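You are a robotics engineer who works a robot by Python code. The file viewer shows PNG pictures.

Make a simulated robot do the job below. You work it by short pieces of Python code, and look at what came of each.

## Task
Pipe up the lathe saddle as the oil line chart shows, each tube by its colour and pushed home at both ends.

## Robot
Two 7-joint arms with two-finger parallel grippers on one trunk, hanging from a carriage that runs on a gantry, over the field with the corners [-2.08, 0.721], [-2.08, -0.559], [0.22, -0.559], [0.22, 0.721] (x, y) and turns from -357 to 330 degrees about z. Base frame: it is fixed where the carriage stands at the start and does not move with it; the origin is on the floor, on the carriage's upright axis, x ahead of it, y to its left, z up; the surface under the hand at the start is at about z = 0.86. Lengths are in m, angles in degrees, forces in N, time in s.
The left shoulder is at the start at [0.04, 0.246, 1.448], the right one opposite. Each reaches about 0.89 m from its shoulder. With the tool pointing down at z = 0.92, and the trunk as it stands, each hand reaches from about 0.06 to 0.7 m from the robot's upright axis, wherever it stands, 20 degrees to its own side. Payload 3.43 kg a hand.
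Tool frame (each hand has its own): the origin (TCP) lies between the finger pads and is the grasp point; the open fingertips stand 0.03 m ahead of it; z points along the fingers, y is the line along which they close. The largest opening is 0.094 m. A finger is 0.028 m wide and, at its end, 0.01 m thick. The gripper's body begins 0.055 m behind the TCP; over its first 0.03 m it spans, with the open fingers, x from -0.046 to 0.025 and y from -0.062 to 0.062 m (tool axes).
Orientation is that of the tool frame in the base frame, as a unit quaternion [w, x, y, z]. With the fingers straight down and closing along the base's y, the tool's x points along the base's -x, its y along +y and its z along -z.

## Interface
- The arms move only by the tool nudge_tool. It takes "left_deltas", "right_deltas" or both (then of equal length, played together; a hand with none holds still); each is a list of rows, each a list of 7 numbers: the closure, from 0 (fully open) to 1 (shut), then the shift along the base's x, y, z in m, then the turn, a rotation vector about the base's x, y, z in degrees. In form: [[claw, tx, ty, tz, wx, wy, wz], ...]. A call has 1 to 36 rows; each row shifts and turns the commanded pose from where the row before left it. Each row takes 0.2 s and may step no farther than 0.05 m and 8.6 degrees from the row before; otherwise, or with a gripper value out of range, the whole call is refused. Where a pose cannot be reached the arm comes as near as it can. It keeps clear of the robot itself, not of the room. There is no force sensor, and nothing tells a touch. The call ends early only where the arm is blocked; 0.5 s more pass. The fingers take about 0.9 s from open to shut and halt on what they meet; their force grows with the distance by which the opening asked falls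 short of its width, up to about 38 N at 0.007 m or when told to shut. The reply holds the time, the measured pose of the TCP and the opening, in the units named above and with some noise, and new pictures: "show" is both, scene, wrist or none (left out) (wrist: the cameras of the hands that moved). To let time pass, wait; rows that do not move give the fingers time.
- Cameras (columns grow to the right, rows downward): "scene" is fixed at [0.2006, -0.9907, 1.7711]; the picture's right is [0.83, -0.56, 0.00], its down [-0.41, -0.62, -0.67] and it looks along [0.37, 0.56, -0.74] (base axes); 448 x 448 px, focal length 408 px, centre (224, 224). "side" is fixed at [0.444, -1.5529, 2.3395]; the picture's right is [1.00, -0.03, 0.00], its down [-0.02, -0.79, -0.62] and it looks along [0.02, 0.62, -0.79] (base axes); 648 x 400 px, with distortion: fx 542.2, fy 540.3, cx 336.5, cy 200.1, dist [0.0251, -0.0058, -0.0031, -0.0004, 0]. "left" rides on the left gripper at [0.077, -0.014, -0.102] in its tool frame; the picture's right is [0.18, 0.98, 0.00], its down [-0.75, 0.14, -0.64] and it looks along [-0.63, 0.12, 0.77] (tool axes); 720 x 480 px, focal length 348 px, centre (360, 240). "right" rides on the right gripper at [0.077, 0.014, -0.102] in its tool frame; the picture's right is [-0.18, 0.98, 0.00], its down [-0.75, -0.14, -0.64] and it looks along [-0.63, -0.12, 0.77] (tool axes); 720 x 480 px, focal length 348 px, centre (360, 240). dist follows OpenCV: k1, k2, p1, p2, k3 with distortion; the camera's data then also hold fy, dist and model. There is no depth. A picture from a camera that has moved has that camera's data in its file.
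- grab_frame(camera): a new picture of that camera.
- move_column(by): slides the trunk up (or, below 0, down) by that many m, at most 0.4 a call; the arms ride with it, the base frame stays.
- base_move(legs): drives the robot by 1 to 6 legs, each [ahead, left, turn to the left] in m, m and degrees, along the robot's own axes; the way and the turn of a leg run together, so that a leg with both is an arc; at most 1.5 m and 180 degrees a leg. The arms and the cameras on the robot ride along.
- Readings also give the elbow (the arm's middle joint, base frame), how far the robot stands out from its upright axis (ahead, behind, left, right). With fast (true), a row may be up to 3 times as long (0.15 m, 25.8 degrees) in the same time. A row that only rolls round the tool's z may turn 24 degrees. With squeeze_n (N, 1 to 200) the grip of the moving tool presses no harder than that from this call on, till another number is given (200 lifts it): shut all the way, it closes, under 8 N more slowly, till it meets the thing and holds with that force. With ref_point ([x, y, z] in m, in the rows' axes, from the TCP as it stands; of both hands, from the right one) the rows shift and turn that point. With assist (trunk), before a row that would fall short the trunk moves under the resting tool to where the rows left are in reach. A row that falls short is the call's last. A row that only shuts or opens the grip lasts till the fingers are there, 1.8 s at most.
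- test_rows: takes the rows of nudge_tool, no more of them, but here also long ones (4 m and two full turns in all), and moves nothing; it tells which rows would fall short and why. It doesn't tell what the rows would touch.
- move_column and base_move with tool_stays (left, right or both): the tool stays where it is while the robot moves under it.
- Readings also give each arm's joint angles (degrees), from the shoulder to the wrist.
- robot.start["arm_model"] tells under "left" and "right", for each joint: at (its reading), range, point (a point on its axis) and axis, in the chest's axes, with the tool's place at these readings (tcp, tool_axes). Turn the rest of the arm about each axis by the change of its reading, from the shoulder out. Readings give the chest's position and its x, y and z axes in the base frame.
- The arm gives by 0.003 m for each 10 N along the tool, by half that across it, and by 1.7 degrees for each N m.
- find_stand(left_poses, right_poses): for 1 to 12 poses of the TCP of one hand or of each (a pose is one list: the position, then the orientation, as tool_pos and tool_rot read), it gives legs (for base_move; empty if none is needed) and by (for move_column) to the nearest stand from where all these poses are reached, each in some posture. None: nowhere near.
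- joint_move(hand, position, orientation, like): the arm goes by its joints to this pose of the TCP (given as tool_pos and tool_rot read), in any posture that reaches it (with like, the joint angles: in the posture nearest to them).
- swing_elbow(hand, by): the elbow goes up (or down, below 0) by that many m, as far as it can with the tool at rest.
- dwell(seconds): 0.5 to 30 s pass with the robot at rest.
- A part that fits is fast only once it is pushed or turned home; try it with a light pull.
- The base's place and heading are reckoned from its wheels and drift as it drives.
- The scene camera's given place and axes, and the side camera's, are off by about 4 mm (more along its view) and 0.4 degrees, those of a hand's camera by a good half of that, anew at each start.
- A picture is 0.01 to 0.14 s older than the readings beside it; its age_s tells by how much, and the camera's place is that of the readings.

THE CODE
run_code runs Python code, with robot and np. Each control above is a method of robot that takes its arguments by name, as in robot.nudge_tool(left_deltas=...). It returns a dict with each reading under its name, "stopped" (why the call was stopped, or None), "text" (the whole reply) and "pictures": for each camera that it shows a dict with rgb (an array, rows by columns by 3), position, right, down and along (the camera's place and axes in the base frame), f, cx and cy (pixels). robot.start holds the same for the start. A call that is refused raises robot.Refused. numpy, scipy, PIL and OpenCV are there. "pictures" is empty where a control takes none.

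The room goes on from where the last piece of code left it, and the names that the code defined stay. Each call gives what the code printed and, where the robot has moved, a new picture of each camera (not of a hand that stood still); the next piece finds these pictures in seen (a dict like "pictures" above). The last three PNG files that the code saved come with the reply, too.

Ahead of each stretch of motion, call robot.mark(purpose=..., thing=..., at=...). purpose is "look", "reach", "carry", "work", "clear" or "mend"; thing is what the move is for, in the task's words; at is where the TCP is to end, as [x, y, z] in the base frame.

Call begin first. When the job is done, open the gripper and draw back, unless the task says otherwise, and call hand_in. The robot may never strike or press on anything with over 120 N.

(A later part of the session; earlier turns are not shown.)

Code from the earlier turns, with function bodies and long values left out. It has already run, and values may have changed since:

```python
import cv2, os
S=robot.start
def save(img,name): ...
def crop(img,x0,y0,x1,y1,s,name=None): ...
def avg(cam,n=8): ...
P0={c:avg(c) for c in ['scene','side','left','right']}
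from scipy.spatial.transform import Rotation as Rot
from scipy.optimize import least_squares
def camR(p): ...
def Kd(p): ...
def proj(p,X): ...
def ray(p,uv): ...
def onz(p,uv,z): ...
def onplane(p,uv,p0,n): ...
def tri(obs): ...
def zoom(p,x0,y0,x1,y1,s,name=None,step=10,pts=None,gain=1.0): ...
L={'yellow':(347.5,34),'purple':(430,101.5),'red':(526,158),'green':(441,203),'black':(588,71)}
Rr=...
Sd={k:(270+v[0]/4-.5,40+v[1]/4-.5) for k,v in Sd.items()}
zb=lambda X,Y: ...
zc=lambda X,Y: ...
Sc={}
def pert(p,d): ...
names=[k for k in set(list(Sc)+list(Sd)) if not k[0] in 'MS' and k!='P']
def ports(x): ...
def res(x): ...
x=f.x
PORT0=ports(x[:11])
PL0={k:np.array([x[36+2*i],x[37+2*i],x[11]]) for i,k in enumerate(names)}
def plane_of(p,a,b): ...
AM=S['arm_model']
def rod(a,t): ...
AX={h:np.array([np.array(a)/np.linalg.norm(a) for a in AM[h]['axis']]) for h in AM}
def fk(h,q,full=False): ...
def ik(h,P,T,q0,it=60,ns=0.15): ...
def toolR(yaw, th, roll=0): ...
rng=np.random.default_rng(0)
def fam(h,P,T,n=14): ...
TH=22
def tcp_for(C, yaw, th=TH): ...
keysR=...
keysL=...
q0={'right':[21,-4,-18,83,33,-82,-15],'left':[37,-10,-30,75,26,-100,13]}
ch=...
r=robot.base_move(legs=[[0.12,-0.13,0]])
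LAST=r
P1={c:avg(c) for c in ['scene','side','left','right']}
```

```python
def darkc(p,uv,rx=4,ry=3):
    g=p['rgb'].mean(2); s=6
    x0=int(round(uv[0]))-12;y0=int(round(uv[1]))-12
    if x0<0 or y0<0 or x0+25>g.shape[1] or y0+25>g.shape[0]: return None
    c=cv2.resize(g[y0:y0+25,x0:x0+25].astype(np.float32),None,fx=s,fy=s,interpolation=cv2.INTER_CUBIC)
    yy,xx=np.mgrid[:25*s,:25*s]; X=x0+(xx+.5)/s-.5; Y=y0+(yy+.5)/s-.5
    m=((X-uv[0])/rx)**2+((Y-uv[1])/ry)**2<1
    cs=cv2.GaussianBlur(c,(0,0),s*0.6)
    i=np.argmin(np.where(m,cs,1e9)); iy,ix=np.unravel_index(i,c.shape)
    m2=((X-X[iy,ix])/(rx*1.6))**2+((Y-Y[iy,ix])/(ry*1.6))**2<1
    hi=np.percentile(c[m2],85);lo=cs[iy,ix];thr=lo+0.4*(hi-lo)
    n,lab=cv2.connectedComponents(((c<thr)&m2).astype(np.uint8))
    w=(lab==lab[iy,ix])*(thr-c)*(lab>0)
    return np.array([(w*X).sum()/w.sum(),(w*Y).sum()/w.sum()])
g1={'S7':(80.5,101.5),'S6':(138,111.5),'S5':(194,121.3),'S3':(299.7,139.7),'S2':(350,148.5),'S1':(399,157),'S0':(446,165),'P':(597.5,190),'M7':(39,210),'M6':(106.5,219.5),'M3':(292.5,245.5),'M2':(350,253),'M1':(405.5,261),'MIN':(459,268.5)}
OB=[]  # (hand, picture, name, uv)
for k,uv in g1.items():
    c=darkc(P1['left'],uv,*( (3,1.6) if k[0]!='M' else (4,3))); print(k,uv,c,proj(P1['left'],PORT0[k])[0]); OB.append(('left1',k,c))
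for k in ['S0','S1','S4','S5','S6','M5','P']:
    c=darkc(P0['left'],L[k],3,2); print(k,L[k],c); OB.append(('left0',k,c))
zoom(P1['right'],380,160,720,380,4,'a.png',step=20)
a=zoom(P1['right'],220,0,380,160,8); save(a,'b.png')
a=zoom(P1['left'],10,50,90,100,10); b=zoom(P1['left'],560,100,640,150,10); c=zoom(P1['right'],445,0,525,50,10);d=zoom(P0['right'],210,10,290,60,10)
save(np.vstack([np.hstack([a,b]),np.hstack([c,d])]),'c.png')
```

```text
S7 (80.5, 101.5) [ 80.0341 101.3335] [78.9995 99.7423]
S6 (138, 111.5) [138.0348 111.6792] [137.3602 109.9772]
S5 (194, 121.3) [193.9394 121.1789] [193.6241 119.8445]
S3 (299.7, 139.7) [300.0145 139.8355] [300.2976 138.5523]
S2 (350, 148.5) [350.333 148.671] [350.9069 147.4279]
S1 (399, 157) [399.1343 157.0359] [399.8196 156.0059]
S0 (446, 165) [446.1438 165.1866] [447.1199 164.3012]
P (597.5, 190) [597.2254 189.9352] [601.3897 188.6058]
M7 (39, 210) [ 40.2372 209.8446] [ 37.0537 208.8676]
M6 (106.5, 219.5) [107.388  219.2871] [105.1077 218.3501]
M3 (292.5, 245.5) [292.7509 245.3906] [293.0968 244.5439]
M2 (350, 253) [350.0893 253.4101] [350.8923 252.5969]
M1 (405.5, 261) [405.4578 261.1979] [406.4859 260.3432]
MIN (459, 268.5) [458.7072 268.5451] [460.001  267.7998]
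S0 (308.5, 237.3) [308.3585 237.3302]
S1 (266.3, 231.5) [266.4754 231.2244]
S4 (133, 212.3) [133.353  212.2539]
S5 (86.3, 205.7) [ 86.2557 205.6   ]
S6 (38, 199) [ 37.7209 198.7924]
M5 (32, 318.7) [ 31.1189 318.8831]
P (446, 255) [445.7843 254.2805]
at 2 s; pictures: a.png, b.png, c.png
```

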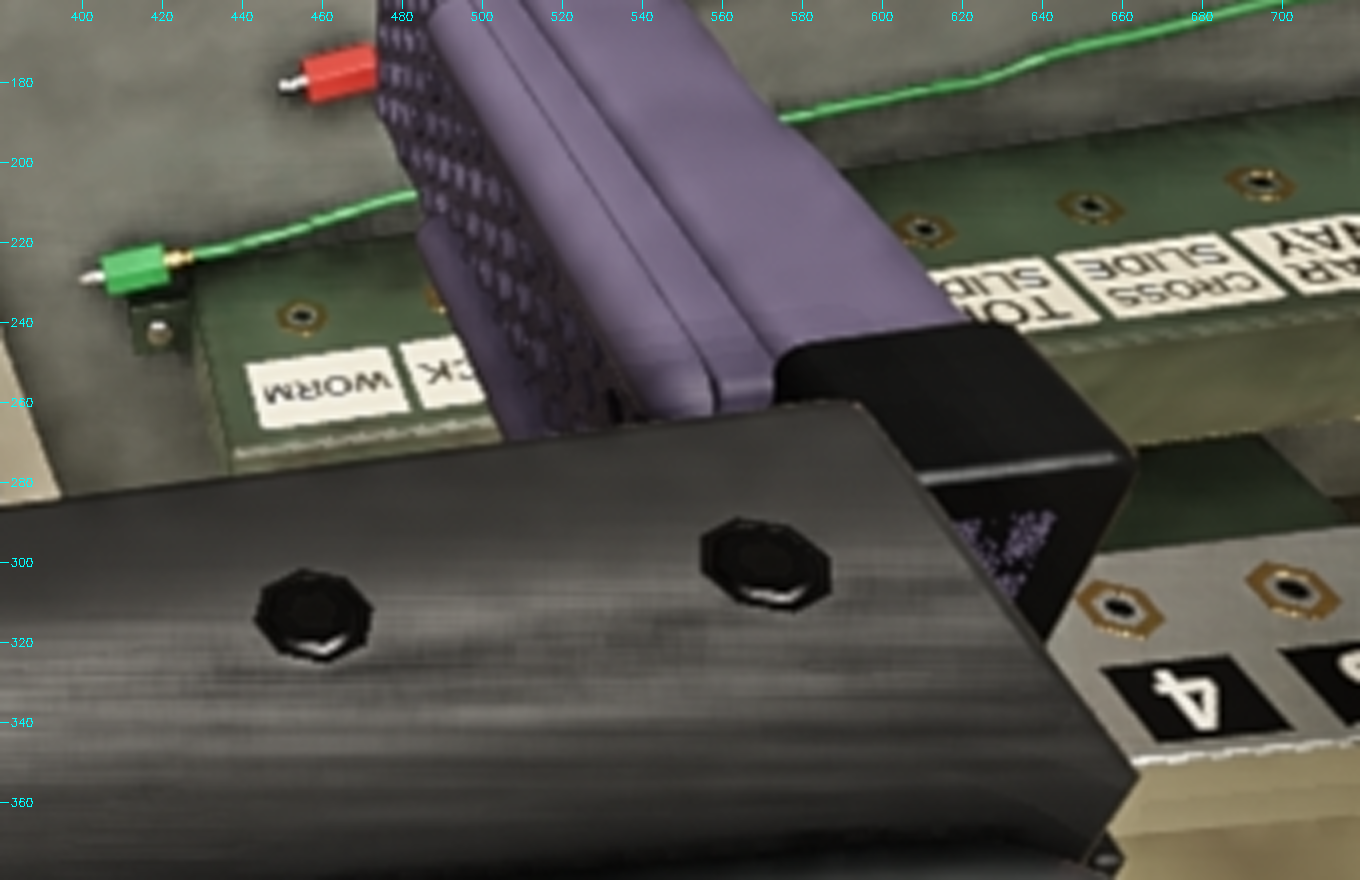

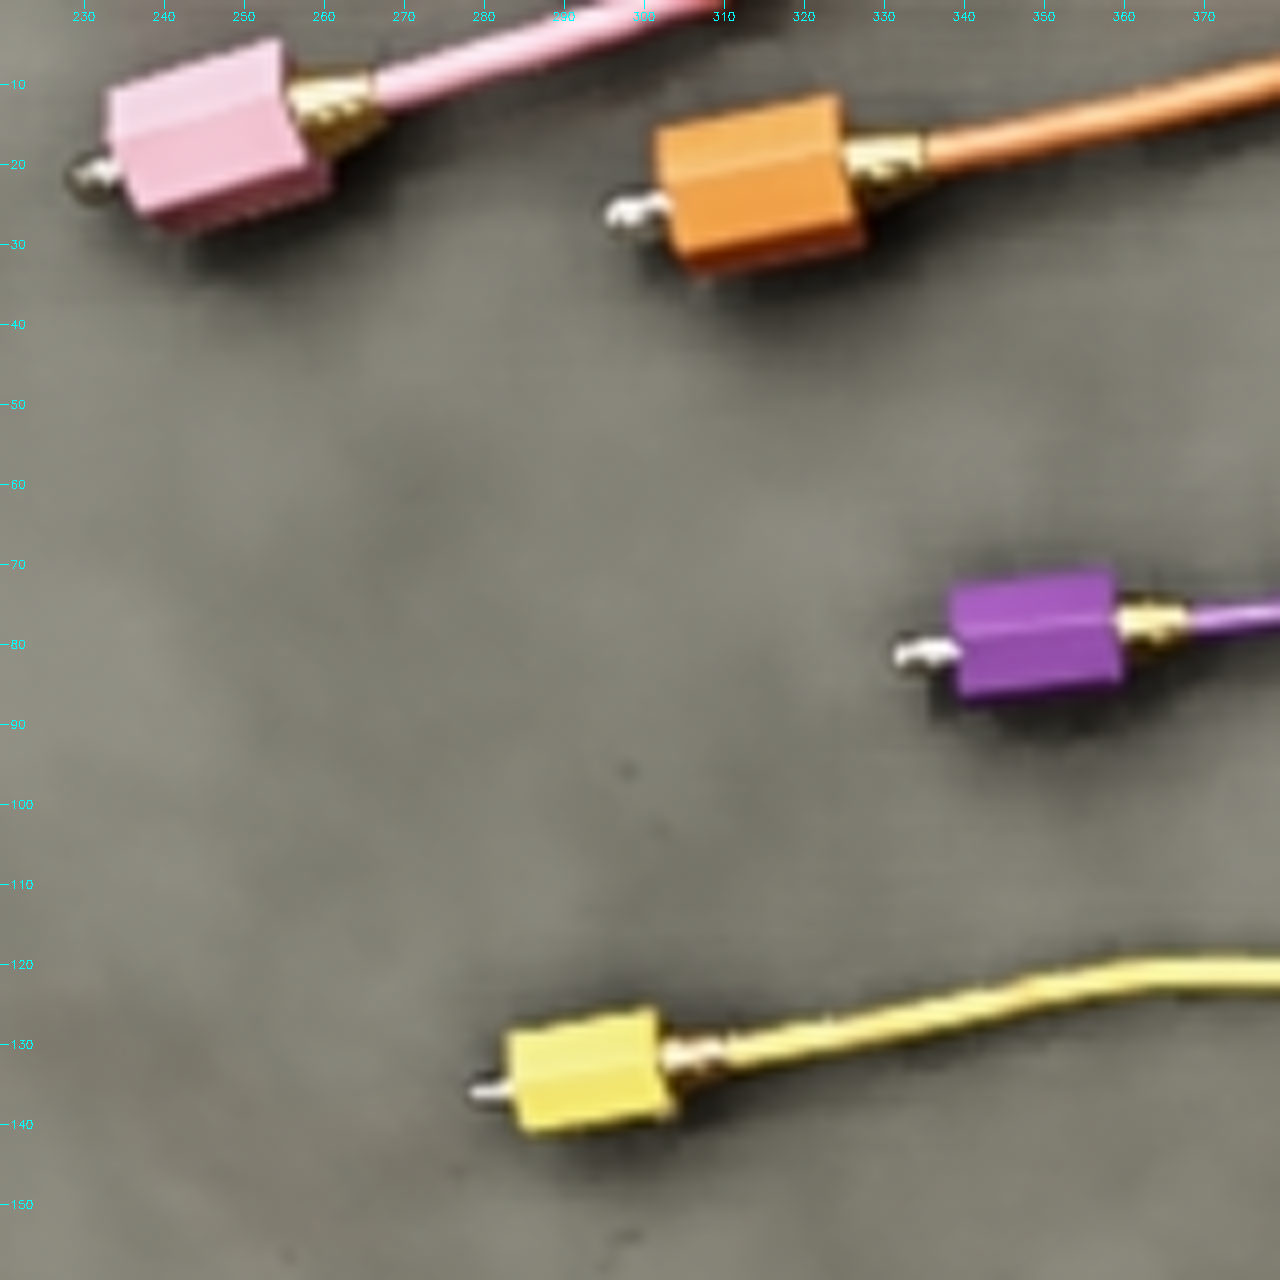

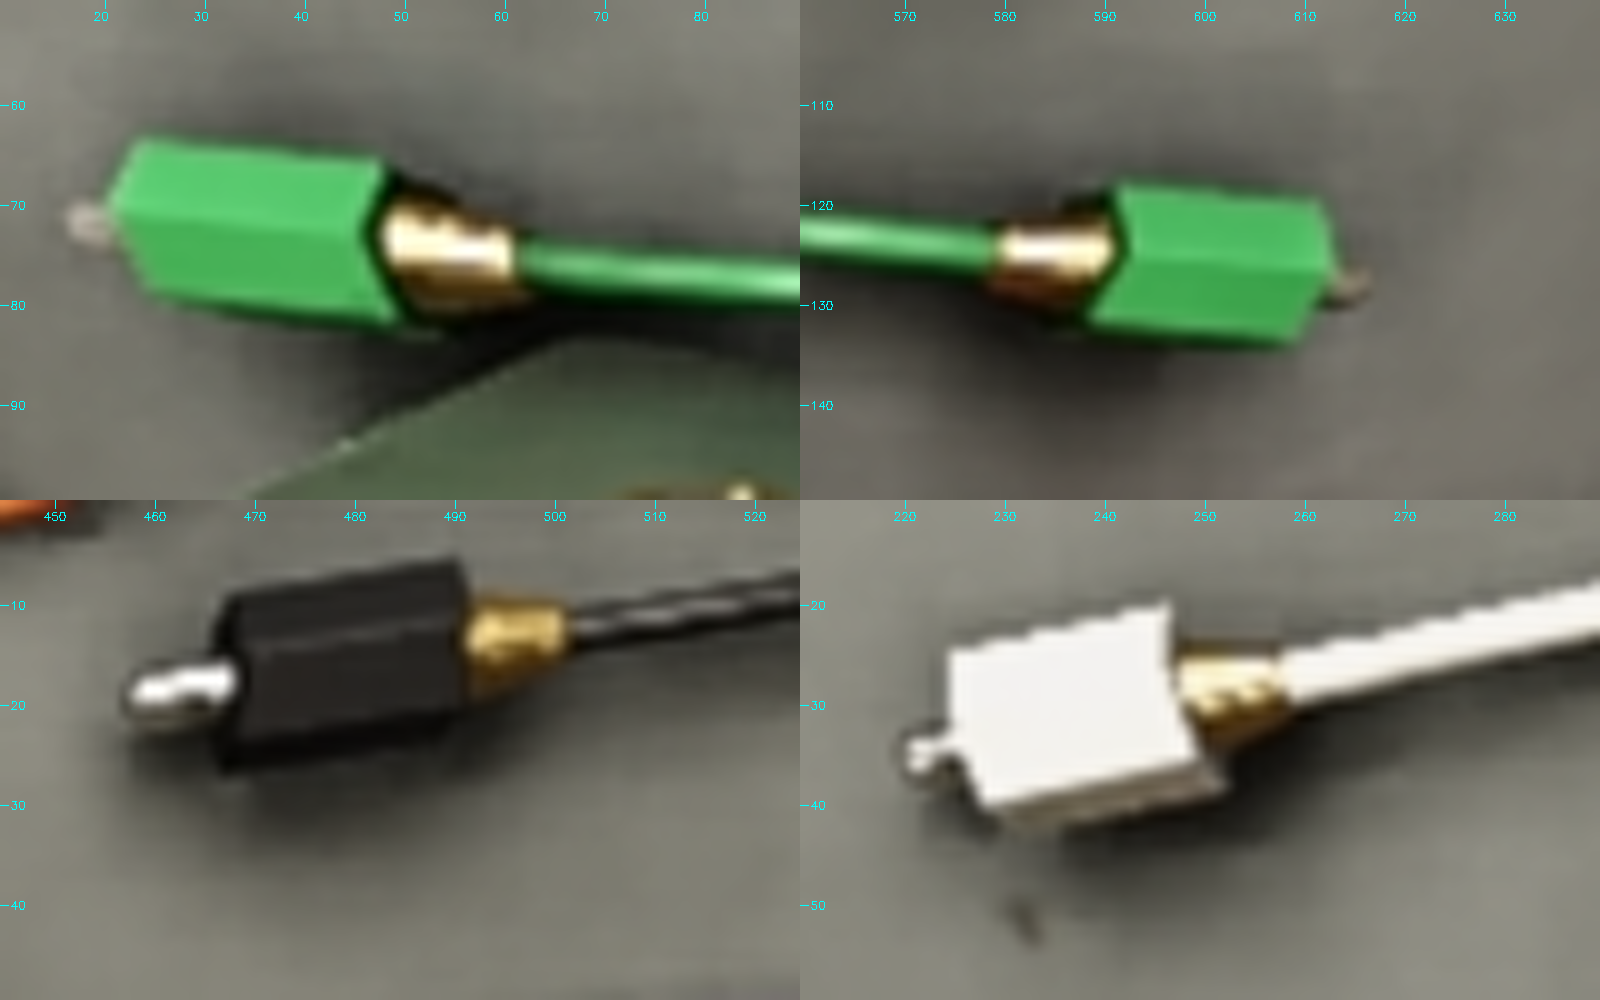

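```python
def q2R(q): return Rot.from_quat([q[1],q[2],q[3],q[0]]).as_matrix()
def R2q(R):
    q=Rot.from_matrix(R).as_quat(); return [q[3],q[0],q[1],q[2]]
for h in ['left','right']:
    for rd,P in ((S,P0),(LAST,P1)):
        R=q2R(rd[h+'_tool_rot']);p=P[h]
        ch=np.array(rd['chest position']);CA=np.array(rd['chest axes']).T
        f_,T_=fk(h,rd[h+'_joint angles'])
        print(h,repr(rd[h+'_tool_pos']),rd[h+'_tool_rot'],R.T@(p['position']-rd[h+'_tool_pos']),'fk',ch+CA@f_,'cam-chest',p['position']-ch, (R.T@camR(p).T).T.ravel())
print([q['position'] for q in P1['left']['all']][:3], seen['left']['position'], seen['left'].keys())
print(LAST.keys(), LAST['pictures'].keys())
```

```text
left [0.5316, -0.0664, 1.1189] [0.0, 0.0, 1.0, 0.0] [ 0.0764 -0.015  -0.1034] fk [ 0.5327 -0.0673  1.1214] cam-chest [ 0.4548 -0.081  -0.2261] [ 0.1832  0.9831  0.0016 -0.7524  0.1412 -0.6434 -0.6327  0.1166  0.7655]
left [0.6547, -0.1962, 1.1198] [0.0, 0.0, 1.0, 0.0] [ 0.0761 -0.0156 -0.1019] fk [ 0.6557 -0.1975  1.1213] cam-chest [ 0.4553 -0.0813 -0.2265] [ 0.1844  0.9829  0.0011 -0.7534  0.142  -0.6421 -0.6312  0.1176  0.7666]
right [0.3557, -0.3986, 1.1674] [0.001, 0.001, 1.0, 0.0] [ 0.0776  0.0146 -0.1016] fk [ 0.3563 -0.3994  1.1675] cam-chest [ 0.2775 -0.3834 -0.1796] [-0.1826  0.9832 -0.0001 -0.7544 -0.1402 -0.6412 -0.6305 -0.117   0.7673]
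right [0.4776, -0.5298, 1.1662] [0.001, 0.001, 1.0, 0.0] [ 0.0757  0.0143 -0.1034] fk [ 0.4792 -0.5296  1.1674] cam-chest [ 0.2784 -0.3848 -0.1788] [-0.1827  0.9832  0.0023 -0.7553 -0.1389 -0.6405 -0.6294 -0.1188  0.768 ]
[array([ 0.5786, -0.2118,  1.2217]), array([ 0.5786, -0.2118,  1.2217]), array([ 0.5786, -0.2118,  1.2217])] [ 0.5786 -0.2118  1.2217] dict_keys(['position', 'right', 'down', 'along', 'f', 'cx', 'cy', 'age_s', 'rgb'])
dict_keys(['stopped', 'text', 't', 'left_tool_pos', 'left_tool_rot', 'left_grip_width', 'left_joint angles', 'left_elbow', 'right_tool_pos', 'right_tool_rot', 'right_grip_width', 'right_joint angles', 'right_elbow', 'trunk travel left (down, up)', 'robot x, y, heading', 'stands out', 'chest position', 'chest axes', 'pictures']) dict_keys(['scene'])
at 2 s; pictures: none, as the robot has not moved
```

```python
for k,uv in {'S7':(454.5,238),'S3':(610.8,216.7),'S2':(652,210.7),'S1':(694.7,205),'M4':(659.5,311),'M3':(702.5,306.5)}.items():
    c=darkc(P1['right'],uv,3,2); print(k,uv,c); OB.append(('right1',k,c))
def campert(p,he,nz=None):
    # he: hand-eye error in camera axes (t, rotvec); nz: pose noise in base axes
    Rc=camR(p).T; Rn=Rc@Rot.from_rotvec(he[3:]).as_matrix(); pos=p['position']+Rc@he[:3]
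    if nz is not None: Rn=Rot.from_rotvec(nz[3:]).as_matrix()@Rn; pos=pos+nz[:3]
    q=dict(p);q['position']=pos;q['right'],q['down'],q['along']=Rn.T;return q
def drift(p,d):
    R=Rot.from_rotvec([0,0,d[2]]).as_matrix();q=dict(p);c=np.array([.12,-.13,0])
    q['position']=R@(p['position']-c)+c+[d[0],d[1],0]
    for k in ['right','down','along']: q[k]=R@p[k]
    return q
zs=lambda X,Y,x0,y0,s:(x0+X/s-.5,y0+Y/s-.5)
O2={'scene':Sc,'side':Sd,'left0':{k:v for k,v in L.items() if k in PL0},'right0':dict(Rr),
 'left1':{'green2':(36,73.2),'green':(600,126),'red2':(98,6)},
 'right1':{'pink2':zs(218,135,220,0,8),'orange2':zs(760,186,220,0,8),'purple2':zs(1036,634,220,0,8),'yellow2':zs(590,1070,220,0,8),'black2':(478.5,16),'green2':zs(137,270,380,160,4)}}
for c,k,uv in OB: O2[c][k]=uv
PIC={'scene':P0['scene'],'side':P0['side'],'left0':P0['left'],'right0':P0['right'],'left1':P1['left'],'right1':P1['right']}
def ports2(x):
    x0,y0,zs,yaw,ds,xm,ym,zm,dm,xp,yp,zp=x
    D=ports([x0,y0,zs,yaw,ds,xm,ym,zm,dm,xp,yp]);D['P']=np.array([xp,yp,zp]);return D
def cams2(x):
    dr=x[13:16];he={'left':x[16:22],'right':x[22:28]};out={}
    for j,c in enumerate(PIC):
        d=x[28+6*j:34+6*j]
        if c in('scene','side'): out[c]=drift(pert(PIC[c],d),dr)
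        else:
            q=campert(PIC[c],he[c[:-1]],d); out[c]=drift(q,dr) if c[-1]=='0' else q
    return out
def res2(x):
    D=ports2(x[:12]);r=[]
    for i,k in enumerate(names): D[k]=np.array([x[64+2*i],x[65+2*i],x[12]])
    r+=list(x[13:16]/[.002,.002,.003])
    for a in (16,22): r+=list(x[a:a+3]/.0015)+list(x[a+3:a+6]/np.radians(.2))
    cs=cams2(x)
    for j,c in enumerate(PIC):
        d=x[28+6*j:34+6*j]
        r+=list(d[:3]/(.004 if j<2 else .0005))+list(d[3:]/np.radians(.3 if j<2 else .07))
        ks=list(O2[c]);e=proj(cs[c],[D[k] for k in ks])-np.array([O2[c][k] for k in ks])
        sg=np.array([.2 if (j>=2 and k not in PL0) else .6 for k in ks]);r+=list((e/sg[:,None]).ravel())
    return np.array(r)
x0=list(x[:11])+[.9,.868]+[0]*51
for k in names: x0+=list(PL0[k][:2])
f=least_squares(res2,x0,loss='soft_l1',x_scale=.001); xb=f.x
sd=np.sqrt(np.diag(np.linalg.inv(f.jac.T@f.jac)))
print(xb[:13],'\n',sd[:13],f.cost,'\ndrift',xb[13:16],'\nHE',xb[16:28].reshape(2,6)*[1000,1000,1000,57.3,57.3,57.3])
PORT=ports2(xb[:12]);PL={k:np.array([xb[64+2*i],xb[65+2*i],xb[12]]) for i,k in enumerate(names)}
HE={'left':xb[16:22].copy(),'right':xb[22:28].copy()};CS=cams2(xb)
for k in sorted(PL): print(k,PL[k])
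for c in ['left0','left1','right1']:
    print(c,{k:(proj(CS[c],PORT[k])[0]-uv).round(2).tolist() for k,uv in O2[c].items() if k in PORT})
# table height from the saddle foot line and pump foot
print('saddle foot',[onplane(CS['left0'],uv,PORT['S0'],np.array([1.,0,0])) for uv in [(337,223),(243,209.5),(110,190)]])
print('saddle foot',[onplane(CS['left1'],uv,PORT['S0'],np.array([1.,0,0])) for uv in [(67,83),(469,154)]])
print('pump foot',[onplane(CS['left1'],uv,PORT['P'],np.array([1.,0,0])) for uv in [(549,170),(616,181),(583,207),(659,222)]])
```

```text
S7 (454.5, 238) [455.1036 238.5052]
S3 (610.8, 216.7) [610.7972 216.9528]
S2 (652, 210.7) [652.17  210.932]
S1 (694.7, 205) [694.8532 205.1113]
M4 (659.5, 311) [659.4819 311.5573]
M3 (702.5, 306.5) [703.0021 306.8724]
[ 0.728  -0.0942  0.8994  0.002   0.05    0.7381 -0.1096  1.0428  0.0397  0.7278  0.0801  0.8945  0.8699] 
 [0.0022 0.0017 0.0023 0.0025 0.0002 0.002  0.0017 0.002  0.0002 0.0024 0.0023 0.0025 0.0024] 25.709161925610214 
drift [0.0011 0.0001 0.0001] 
HE [[ 0.0239 -0.534  -1.3383  0.1924 -0.0833 -0.0827]
 [ 0.3596  0.7307  2.1116  0.0076 -0.1478 -0.0244]]
black [0.5018 0.1443 0.8699]
black2 [ 0.474  -0.4122  0.8699]
blue [ 0.366  -0.0893  0.8699]
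blue2 [ 0.3734 -0.6489  0.8699]
green [0.669  0.0576 0.8699]
green2 [ 0.7219 -0.4977  0.8699]
orange [ 0.4603 -0.0114  0.8699]
orange2 [ 0.4497 -0.5706  0.8699]
pink [ 0.4036 -0.0745  0.8699]
pink2 [ 0.4323 -0.6343  0.8699]
purple [0.5559 0.0073 0.8699]
purple2 [ 0.5072 -0.5476  0.8699]
red [0.5949 0.1303 0.8699]
red2 [ 0.6541 -0.4248  0.8699]
white [0.3236 0.0407 0.8699]
white2 [ 0.3203 -0.517   0.8699]
yellow [ 0.5133 -0.0825  0.8699]
yellow2 [ 0.5543 -0.6257  0.8699]
left0 {'S0': [0.11, -0.05], 'S1': [-0.04, 0.07], 'S4': [-0.23, 0.06], 'S5': [-0.15, 0.03], 'S6': [-0.01, -0.06], 'M5': [0.4, -0.09], 'P': [0.03, 0.07]}
left1 {'S7': [0.19, 0.04], 'S6': [0.05, -0.18], 'S5': [-0.02, 0.08], 'S3': [-0.05, -0.03], 'S2': [0.02, -0.05], 'S1': [-0.04, 0.11], 'S0': [0.14, 0.21], 'P': [-0.03, -0.05], 'M7': [-0.12, 0.14], 'M6': [-0.21, 0.07], 'M3': [0.2, -0.04], 'M2': [0.14, -0.05], 'M1': [-0.07, -0.12], 'MIN': [-0.14, -0.02]}
right1 {'S7': [0.12, -0.03], 'S3': [-0.16, -0.16], 'S2': [0.01, 0.06], 'S1': [0.02, -0.07], 'M4': [0.21, 0.0], 'M3': [-0.17, 0.1]}
saddle foot [array([ 0.728 , -0.0615,  0.8629]), array([ 0.728 , -0.1805,  0.8641]), array([ 0.728 , -0.3367,  0.8649])]
saddle foot [array([ 0.728 , -0.4753,  0.8657]), array([ 0.728 , -0.0597,  0.8603])]
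pump foot [array([0.7278, 0.0361, 0.8648]), array([0.7278, 0.1238, 0.8614]), array([0.7278, 0.039 , 0.9387]), array([0.7278, 0.1206, 0.9429])]
at 2 s; pictures: none, as the robot has not moved
```

```python
def mount(h):
    s=1 if h=='left' else -1
    return dict(position=np.array([0.0768,-0.0143*s,-0.1022]),right=np.array([0.1832*s,0.9831,0]),down=np.array([-0.7538,0.1405*s,-0.642]),along=np.array([-0.6310,0.1176*s,0.7668]),f=347.5,cx=360.,cy=240.)
tips=np.array([[.014,-.047,.03],[-.014,-.047,.03],[.014,.047,.03],[-.014,.047,.03]])
ims=[]
for h in ['left','right']:
    a=proj(mount(h),tips);b=proj(campert(mount(h),HE[h]),tips);print(h,a,b)
    im=(P0[h]['rgb']+P1[h]['rgb'])/2
    row=[zoom(im,a[i,0]-40,a[i,1]-15,int(a[i,0]-40)+80,int(a[i,1]-15)+85,9,pts=a,gain=1.5) for i in (0,2)]
    save(np.hstack(row),h+'.png')
```

```text
left [[248.9006 132.7885]
 [250.0089 192.3407]
 [473.8213 171.711 ]
 [450.8967 223.1483]] [[250.7239 136.3205]
 [251.5607 194.9839]
 [473.3246 174.8995]
 [450.6637 225.6835]]
right [[245.1787 171.711 ]
 [268.1033 223.1483]
 [470.0994 132.7885]
 [468.9911 192.3407]] [[243.7008 169.0526]
 [267.1302 221.4062]
 [471.9348 129.2467]
 [470.6928 190.0796]]
at 2 s; pictures: left.png, right.png
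```

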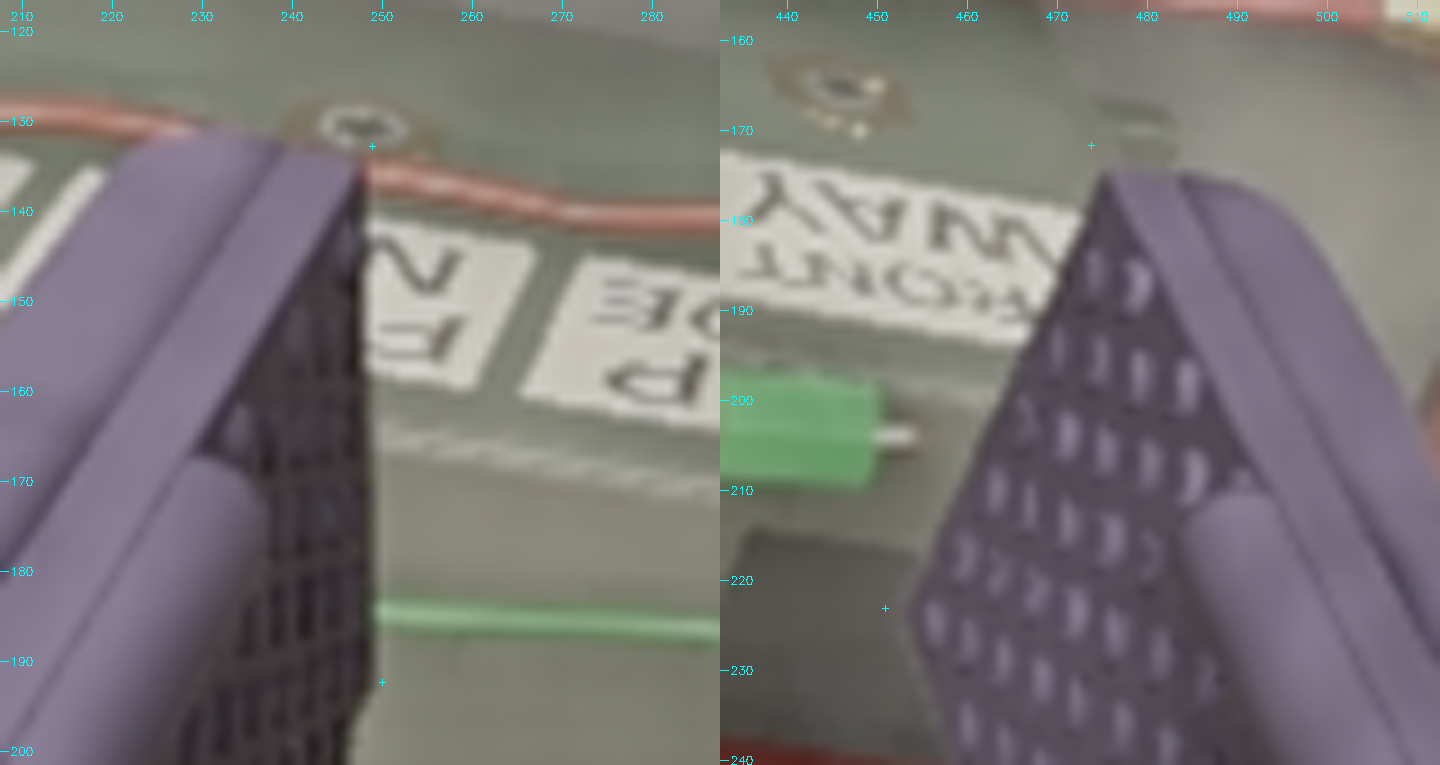

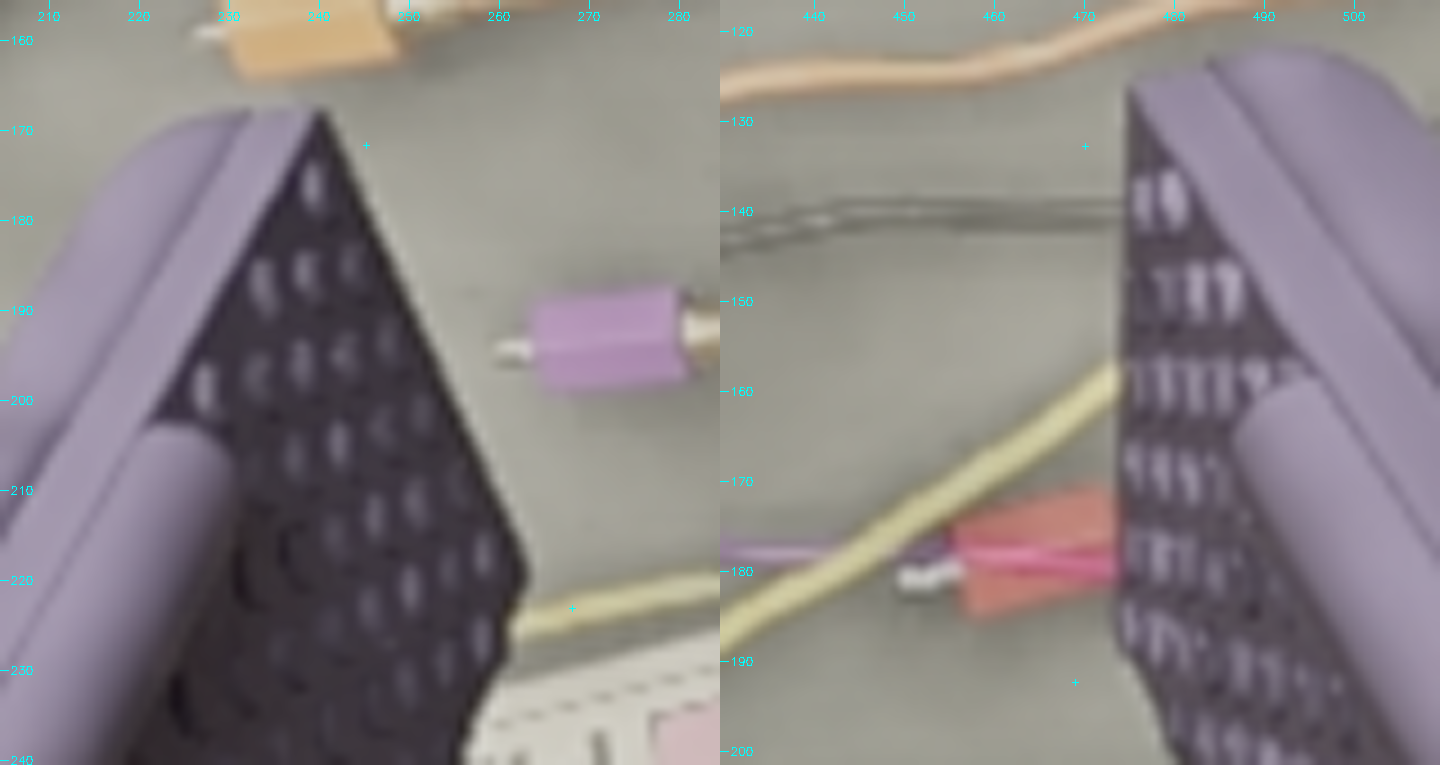

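```python
FT={'left':np.array([(248.3,134.3),(249.3,193),(475.3,174.8),(453.3,224)]),'right':np.array([(240.3,167.3),(263.3,219.5),(474.8,125.7),(473.5,188)])}
def fres(heL,heR,g):
    w,y,z=g;T=np.array([[w,-y,z],[-w,-y,z],[w,y,z],[-w,y,z]])
    r=[(proj(campert(mount(h),he),T)-FT[h]).ravel()/0.4 for h,he in (('left',heL),('right',heR))]
    return np.r_[r[0],r[1],(w-.014)/.0004,(y-.0473)/.0005,(z-.03)/.0004]
def res3(x):
    r=res2(x[:-3]); r[3:6]*=.6; r[9:12]*=.6
    return np.r_[r,fres(x[16:22],x[22:28],x[-3:])]
f=least_squares(res3,np.r_[xb,.014,.047,.03],loss='soft_l1',x_scale=.001); xc=f.x
sd=np.sqrt(np.diag(np.linalg.inv(f.jac.T@f.jac)))
print(xc[:13],'\n',sd[:13],f.cost,'\ndrift',xc[13:16],'\nHE',xc[16:28].reshape(2,6)*[1000,1000,1000,57.3,57.3,57.3],sd[16:28],xc[-3:]*1000, f.fun[-19:])
PORT=ports2(xc[:12]);PL={k:np.array([xc[64+2*i],xc[65+2*i],xc[12]]) for i,k in enumerate(names)}
HE={'left':xc[16:22].copy(),'right':xc[22:28].copy()};CS=cams2(xc)
print('saddle foot',[onplane(CS['left0'],uv,PORT['S0'],np.array([1.,0,0])) for uv in [(337,223),(243,209.5),(110,190)]])
print(PL['green'], [onz(CS['left0'],uv,xc[12]) for uv in [(423.5,201.5),(455.3,204)]],[onz(CS['left1'],uv,xc[12]) for uv in [(578,124.7),(616.5,128.3)]])
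print(PL['green2'])
```

```text
[ 0.7292 -0.094   0.8989  0.0024  0.05    0.7393 -0.1094  1.0421  0.0398  0.7289  0.0803  0.8939  0.8691] 
 [0.0014 0.0008 0.0019 0.0019 0.0001 0.0012 0.0008 0.0017 0.0001 0.0015 0.0014 0.0021 0.002 ] 30.65434626555576 
drift [ 0.0011 -0.0002  0.0003] 
HE [[-0.1318 -0.1393 -0.342   0.1559 -0.0489 -0.1034]
 [ 0.463   1.4506  4.1587  0.0314 -0.0895 -0.0476]] [0.0003 0.0006 0.0015 0.0029 0.0017 0.0015 0.0003 0.0005 0.0015 0.0024 0.0016 0.0014] [13.763  47.7177 29.9761] [-0.0915  0.5936  0.087  -0.3398  0.8406 -1.6277 -0.9207  1.1156 -0.6882 -0.219   1.0064  0.2151  0.3513  1.2318 -0.5081 -1.8537 -0.5926  0.8354 -0.0598]
saddle foot [array([ 0.7292, -0.0613,  0.8623]), array([ 0.7292, -0.1803,  0.8636]), array([ 0.7292, -0.3364,  0.8645])]
[0.6702 0.0579 0.8691] [array([0.6721, 0.0366, 0.8691]), array([0.6684, 0.0757, 0.8691])] [array([0.6732, 0.0347, 0.8691]), array([0.6692, 0.0762, 0.8691])]
[ 0.7234 -0.4975  0.8691]
at 2 s; pictures: none, as the robot has not moved
```

```python
from scipy.spatial.transform import Slerp
ZT=0.862; HL=0.022; AF=0.014; TH=16
def tcpest(h,rd,pic=None):
    ch=np.array(rd['chest position']);f_,T_=fk(h,rd[h+'_joint angles'])
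    R=q2R(rd[h+'_tool_rot']); ps=[np.array(rd[h+'_tool_pos'])]
    if pic is not None: ps.append(pic['position']-R@mount(h)['position'])
    return np.mean(ps,0),R
CMD={h:[np.mean([tcpest(h,LAST,P1[h])[0],tcpest(h,S,P0[h])[0]+[.1231,-.1303,0]],0),np.diag([-1.,1,-1]),0.0] for h in ['left','right']}
print(CMD)
def claw(w): return float(np.clip(1-w/0.094,0,1))
def U(yaw): return np.array([np.cos(np.radians(yaw)),np.sin(np.radians(yaw)),0])
def grasp_pose(C,yaw,th=None,roll=0,gap=0.001,margin=0.0015,zt=None):
    th=TH if th is None else th; zt=ZT if zt is None else zt
    R=toolR(yaw,th,roll);t=np.radians(th)
    T=np.array(C,float)+U(yaw)*(HL/2-margin-0.014*np.cos(t));T[2]=zt+gap+0.014*np.sin(t)
    return T-0.03*R[:,2],R
def plan(start,wps,v=0.042,w=7.5,sm=3):
    # wps: (P,R,claw[,v]); returns poses for every row
    K=[tuple(start[:3])]+[tuple(a[:3]) for a in wps];ts=[0]
    for i in range(1,len(K)):
        vv=wps[i-1][3] if len(wps[i-1])>3 else v
        ts.append(ts[-1]+max(np.linalg.norm(K[i][0]-K[i-1][0])/vv,np.degrees(Rot.from_matrix(K[i][1]@K[i-1][1].T).magnitude())/w,0.05))
    n=max(1,int(np.ceil(ts[-1]-1e-6)));ts=np.array(ts)/ts[-1]*n
    sl=Slerp(ts,Rot.from_matrix([k[1] for k in K]));Ps=np.array([k[0] for k in K]);cs=[k[2] for k in K]
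    out=[];hw=(sm-1)
    for j in range(1,n+hw+1):
        tt=np.clip(np.linspace(j-hw,j,4*hw+1),0,n)
        out.append((np.array([np.interp(tt,ts,Ps[:,a]).mean() for a in range(3)]),sl(tt).mean().as_matrix(),float(np.interp(min(j,n),ts,cs))))
    return out
def torows(start,poses):
    P,R=start[:2];rows=[]
    for p,r,c in poses:
        rows.append([float(np.clip(c,0,1))]+[float(a) for a in p-P]+[float(a) for a in Rot.from_matrix(r@R.T).as_rotvec(degrees=True)]);P,R=p,r
    return rows
def gpts(h,w):
    s=1 if h=='left' else -1;p=[]
    for sy in(-1,1):
        for x in(-.014,.014):
            for z,t in((.03,0),(.03,.01),(0,.013),(-.05,.02)): p.append((x,sy*(w/2+t),z,0))
        for x in(-.025,0,.025):
            for z in(-.055,-.085,-.11): p.append((x,sy*.062,z,0));p.append((x,sy*.03,z,0))
        for z in(-.065,-.085,-.11): p.append((-.046,sy*.02,z,0))
    p+=[(0,0,-.13,.04),(0,0,-.19,.062),(.085,-.015*s,-.11,.02),(.06,-.01*s,-.12,.012)]
    return np.array(p)
def sdbox(X,lo,hi):
    d=np.maximum(np.array(lo)-X,X-np.array(hi));return np.linalg.norm(np.maximum(d,0),axis=1)+np.minimum(d.max(1),0)
def sdcyl(X,c,r,z0,z1):
    d=np.c_[np.linalg.norm(X[:,:2]-c,axis=1)-r,np.maximum(z0-X[:,2],X[:,2]-z1)];return np.linalg.norm(np.maximum(d,0),axis=1)+np.minimum(d.max(1),0)
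def obst(X):
    n=np.array([-.94,-.12,.33]);n/=np.linalg.norm(n)
    chart=np.maximum.reduce([(X-[.675,-.5625,.862])@n,X[:,1]+.545,X[:,2]-1.17])
    return {'table':sdbox(X,[.28,-.95,.8],[.89,.4,ZT]),'saddle':sdbox(X,[.729,-.48,.8],[.8,-.06,.96]),'manif':sdbox(X,[.739,-.46,1.02],[.78,-.078,1.087]),
      'pump':np.minimum.reduce([sdbox(X,[.729,.035,.8],[.82,.125,.945]),sdcyl(X,[.774,.08],.037,.9,1.05),sdcyl(X,[.774,.08],.043,1.03,1.07),sdcyl(X,[.774,.08],.02,1.0,1.13)]),'chart':chart,'shelf':sdbox(X,[.66,-1.3,1.42],[1,1,1.55])}
def clear(h,poses):
    best={}
    for i,(P,R,c) in enumerate(poses):
        g=gpts(h,max(.016,.094*(1-c)));X=P+g[:,:3]@R.T
        for k,d in obst(X).items():
            m=(d-g[:,3]).min()
            if k not in best or m<best[k][0]: best[k]=(round(float(m),4),i)
    return {k:v for k,v in best.items() if v[0]<0.04}
LOG=[]
def run(L=None,R=None,show='none',test=False,**kw):
    # L, R: lists of poses
    global LAST
    ps={h:list(p) for h,p in (('left',L),('right',R)) if p};n=max(len(p) for p in ps.values());a={}
    for h in ps:
        ps[h]+=[ps[h][-1]]*(n-len(ps[h]));a[h+'_deltas']=torows(CMD[h],ps[h])
    if test:
        for h in ps: print(h,n,'rows; clearance',clear(h,ps[h]))
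        t=robot.test_rows(**a);print(t['text']);return t
    r=robot.nudge_tool(show=show,**a,**kw);LAST=r
    for h in ps:
        CMD[h]=[ps[h][-1][0].copy(),ps[h][-1][1].copy(),ps[h][-1][2]]
        e=np.array(r[h+'_tool_pos'])-CMD[h][0];er=Rot.from_matrix(q2R(r[h+'_tool_rot'])@CMD[h][1].T).as_rotvec(degrees=True)
        print(h,'t',r['t'],'pos',r[h+'_tool_pos'],'err mm',(e*1000).round(1),'deg',er.round(2),'grip',r[h+'_grip_width'],'q',r[h+'_joint angles'],'elbow',r[h+'_elbow'],'chest z',r['chest position'][2])
        LOG.append((h,CMD[h][0].copy(),CMD[h][1].copy(),r))
    if r['stopped']: print('STOPPED',r['stopped'],r['text'])
    return r
G,GR=grasp_pose([0.6705,0.0575,0.869],95.5,14,roll=0)
for roll in (0,4,-4):
    g,gr=grasp_pose([0.6705,0.0575,0.869],95.5,14,roll=roll); print(roll,gr[:,2],clear('left',[(g,gr,claw(.03))]),clear('left',[(g+[0,0,.03],gr,claw(.03))]))
```

```text
{'left': [array([ 0.655 , -0.197 ,  1.1196]), array([[-1.,  0.,  0.],
       [ 0.,  1.,  0.],
       [ 0.,  0., -1.]]), 0.0], 'right': [array([ 0.4783, -0.5293,  1.1669]), array([[-1.,  0.,  0.],
       [ 0.,  1.,  0.],
       [ 0.,  0., -1.]]), 0.0]}
0 [-0.0232  0.2408 -0.9703] {'table': (0.001, 0), 'saddle': (0.0187, 0), 'manif': (0.0386, 0), 'pump': (0.0039, 0)} {'table': (0.031, 0), 'manif': (0.0261, 0), 'pump': (0.0075, 0)}
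4 [-0.0906  0.2343 -0.9679] {'table': (-0.0007, 0), 'saddle': (0.0115, 0), 'manif': (0.0313, 0), 'pump': (-0.0007, 0)} {'table': (0.0293, 0), 'saddle': (0.0358, 0), 'manif': (0.0196, 0), 'pump': (-0.0005, 0)}
-4 [ 0.0442  0.2473 -0.9679] {'table': (-0.0007, 0), 'saddle': (0.0259, 0), 'pump': (0.008, 0)} {'table': (0.0293, 0), 'manif': (0.0332, 0), 'pump': (0.0142, 0)}
at 2 s; pictures: none, as the robot has not moved
```

```python
g,gr=grasp_pose([0.6705,0.0575,0.869],95.5,14,roll=-2)
hov=g+[-0.006,-0.005,0.03]
ps=plan(CMD['left'],[(np.array([0.615,-0.04,1.06]),toolR(70,12,-2),claw(.045)),(hov,gr,claw(.032))],v=0.035,w=7)
t=run(L=ps,test=True)
```

```text
left 17 rows; clearance {'table': (0.0301, 16), 'manif': (0.0339, 16), 'pump': (0.0185, 16)}
every row is in reach
at 2 s; pictures: scene, side
```

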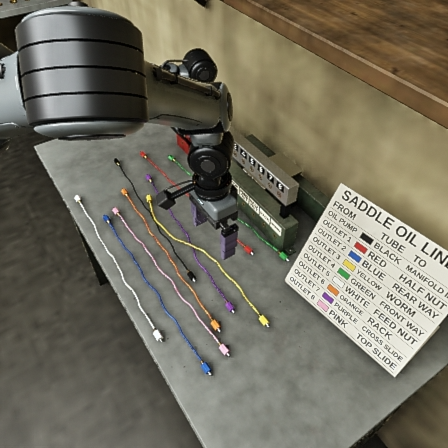

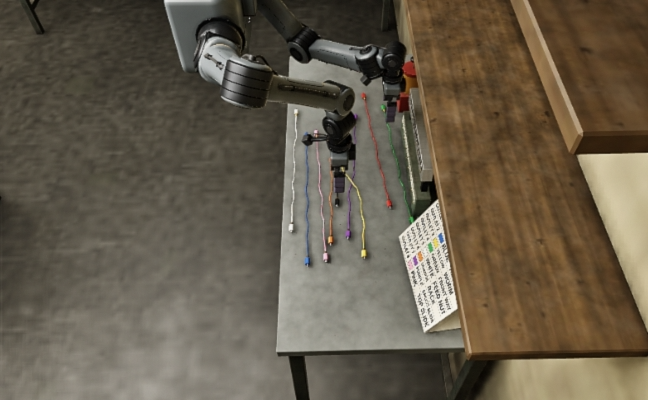

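```python
robot.mark(purpose='reach',thing='green tube',at=[float(a) for a in g])
r=run(L=ps)
def snap(h,n=6):
    p=avg(h,n); p.pop('all'); q=campert(p,HE[h]); q['raw']=p; q['hand']=h; q['cmd']=[CMD[h][0].copy(),CMD[h][1].copy()]; q['rd']=LAST; return q
pg=snap('left')
uv=proj(pg,[0.6705,0.0575,0.869])[0];print(uv)
zoom(pg,uv[0]-60,uv[1]-50,uv[0]+60,uv[1]+60,8,'a.png',pts=uv)
```

```text
left t 5.6 pos [0.6643, 0.0382, 0.9265] err mm [-0.3 -2.9  1. ] deg [-0.12  0.18 -0.01] grip 0.032 q [26.9, -0.2, -32.7, 61.6, 46.4, -92.0, 78.4] elbow [0.3401, 0.097, 1.1589] chest z 1.4472
[345.0723 156.5621]
at 6 s; pictures: scene, left, side, a.png
```

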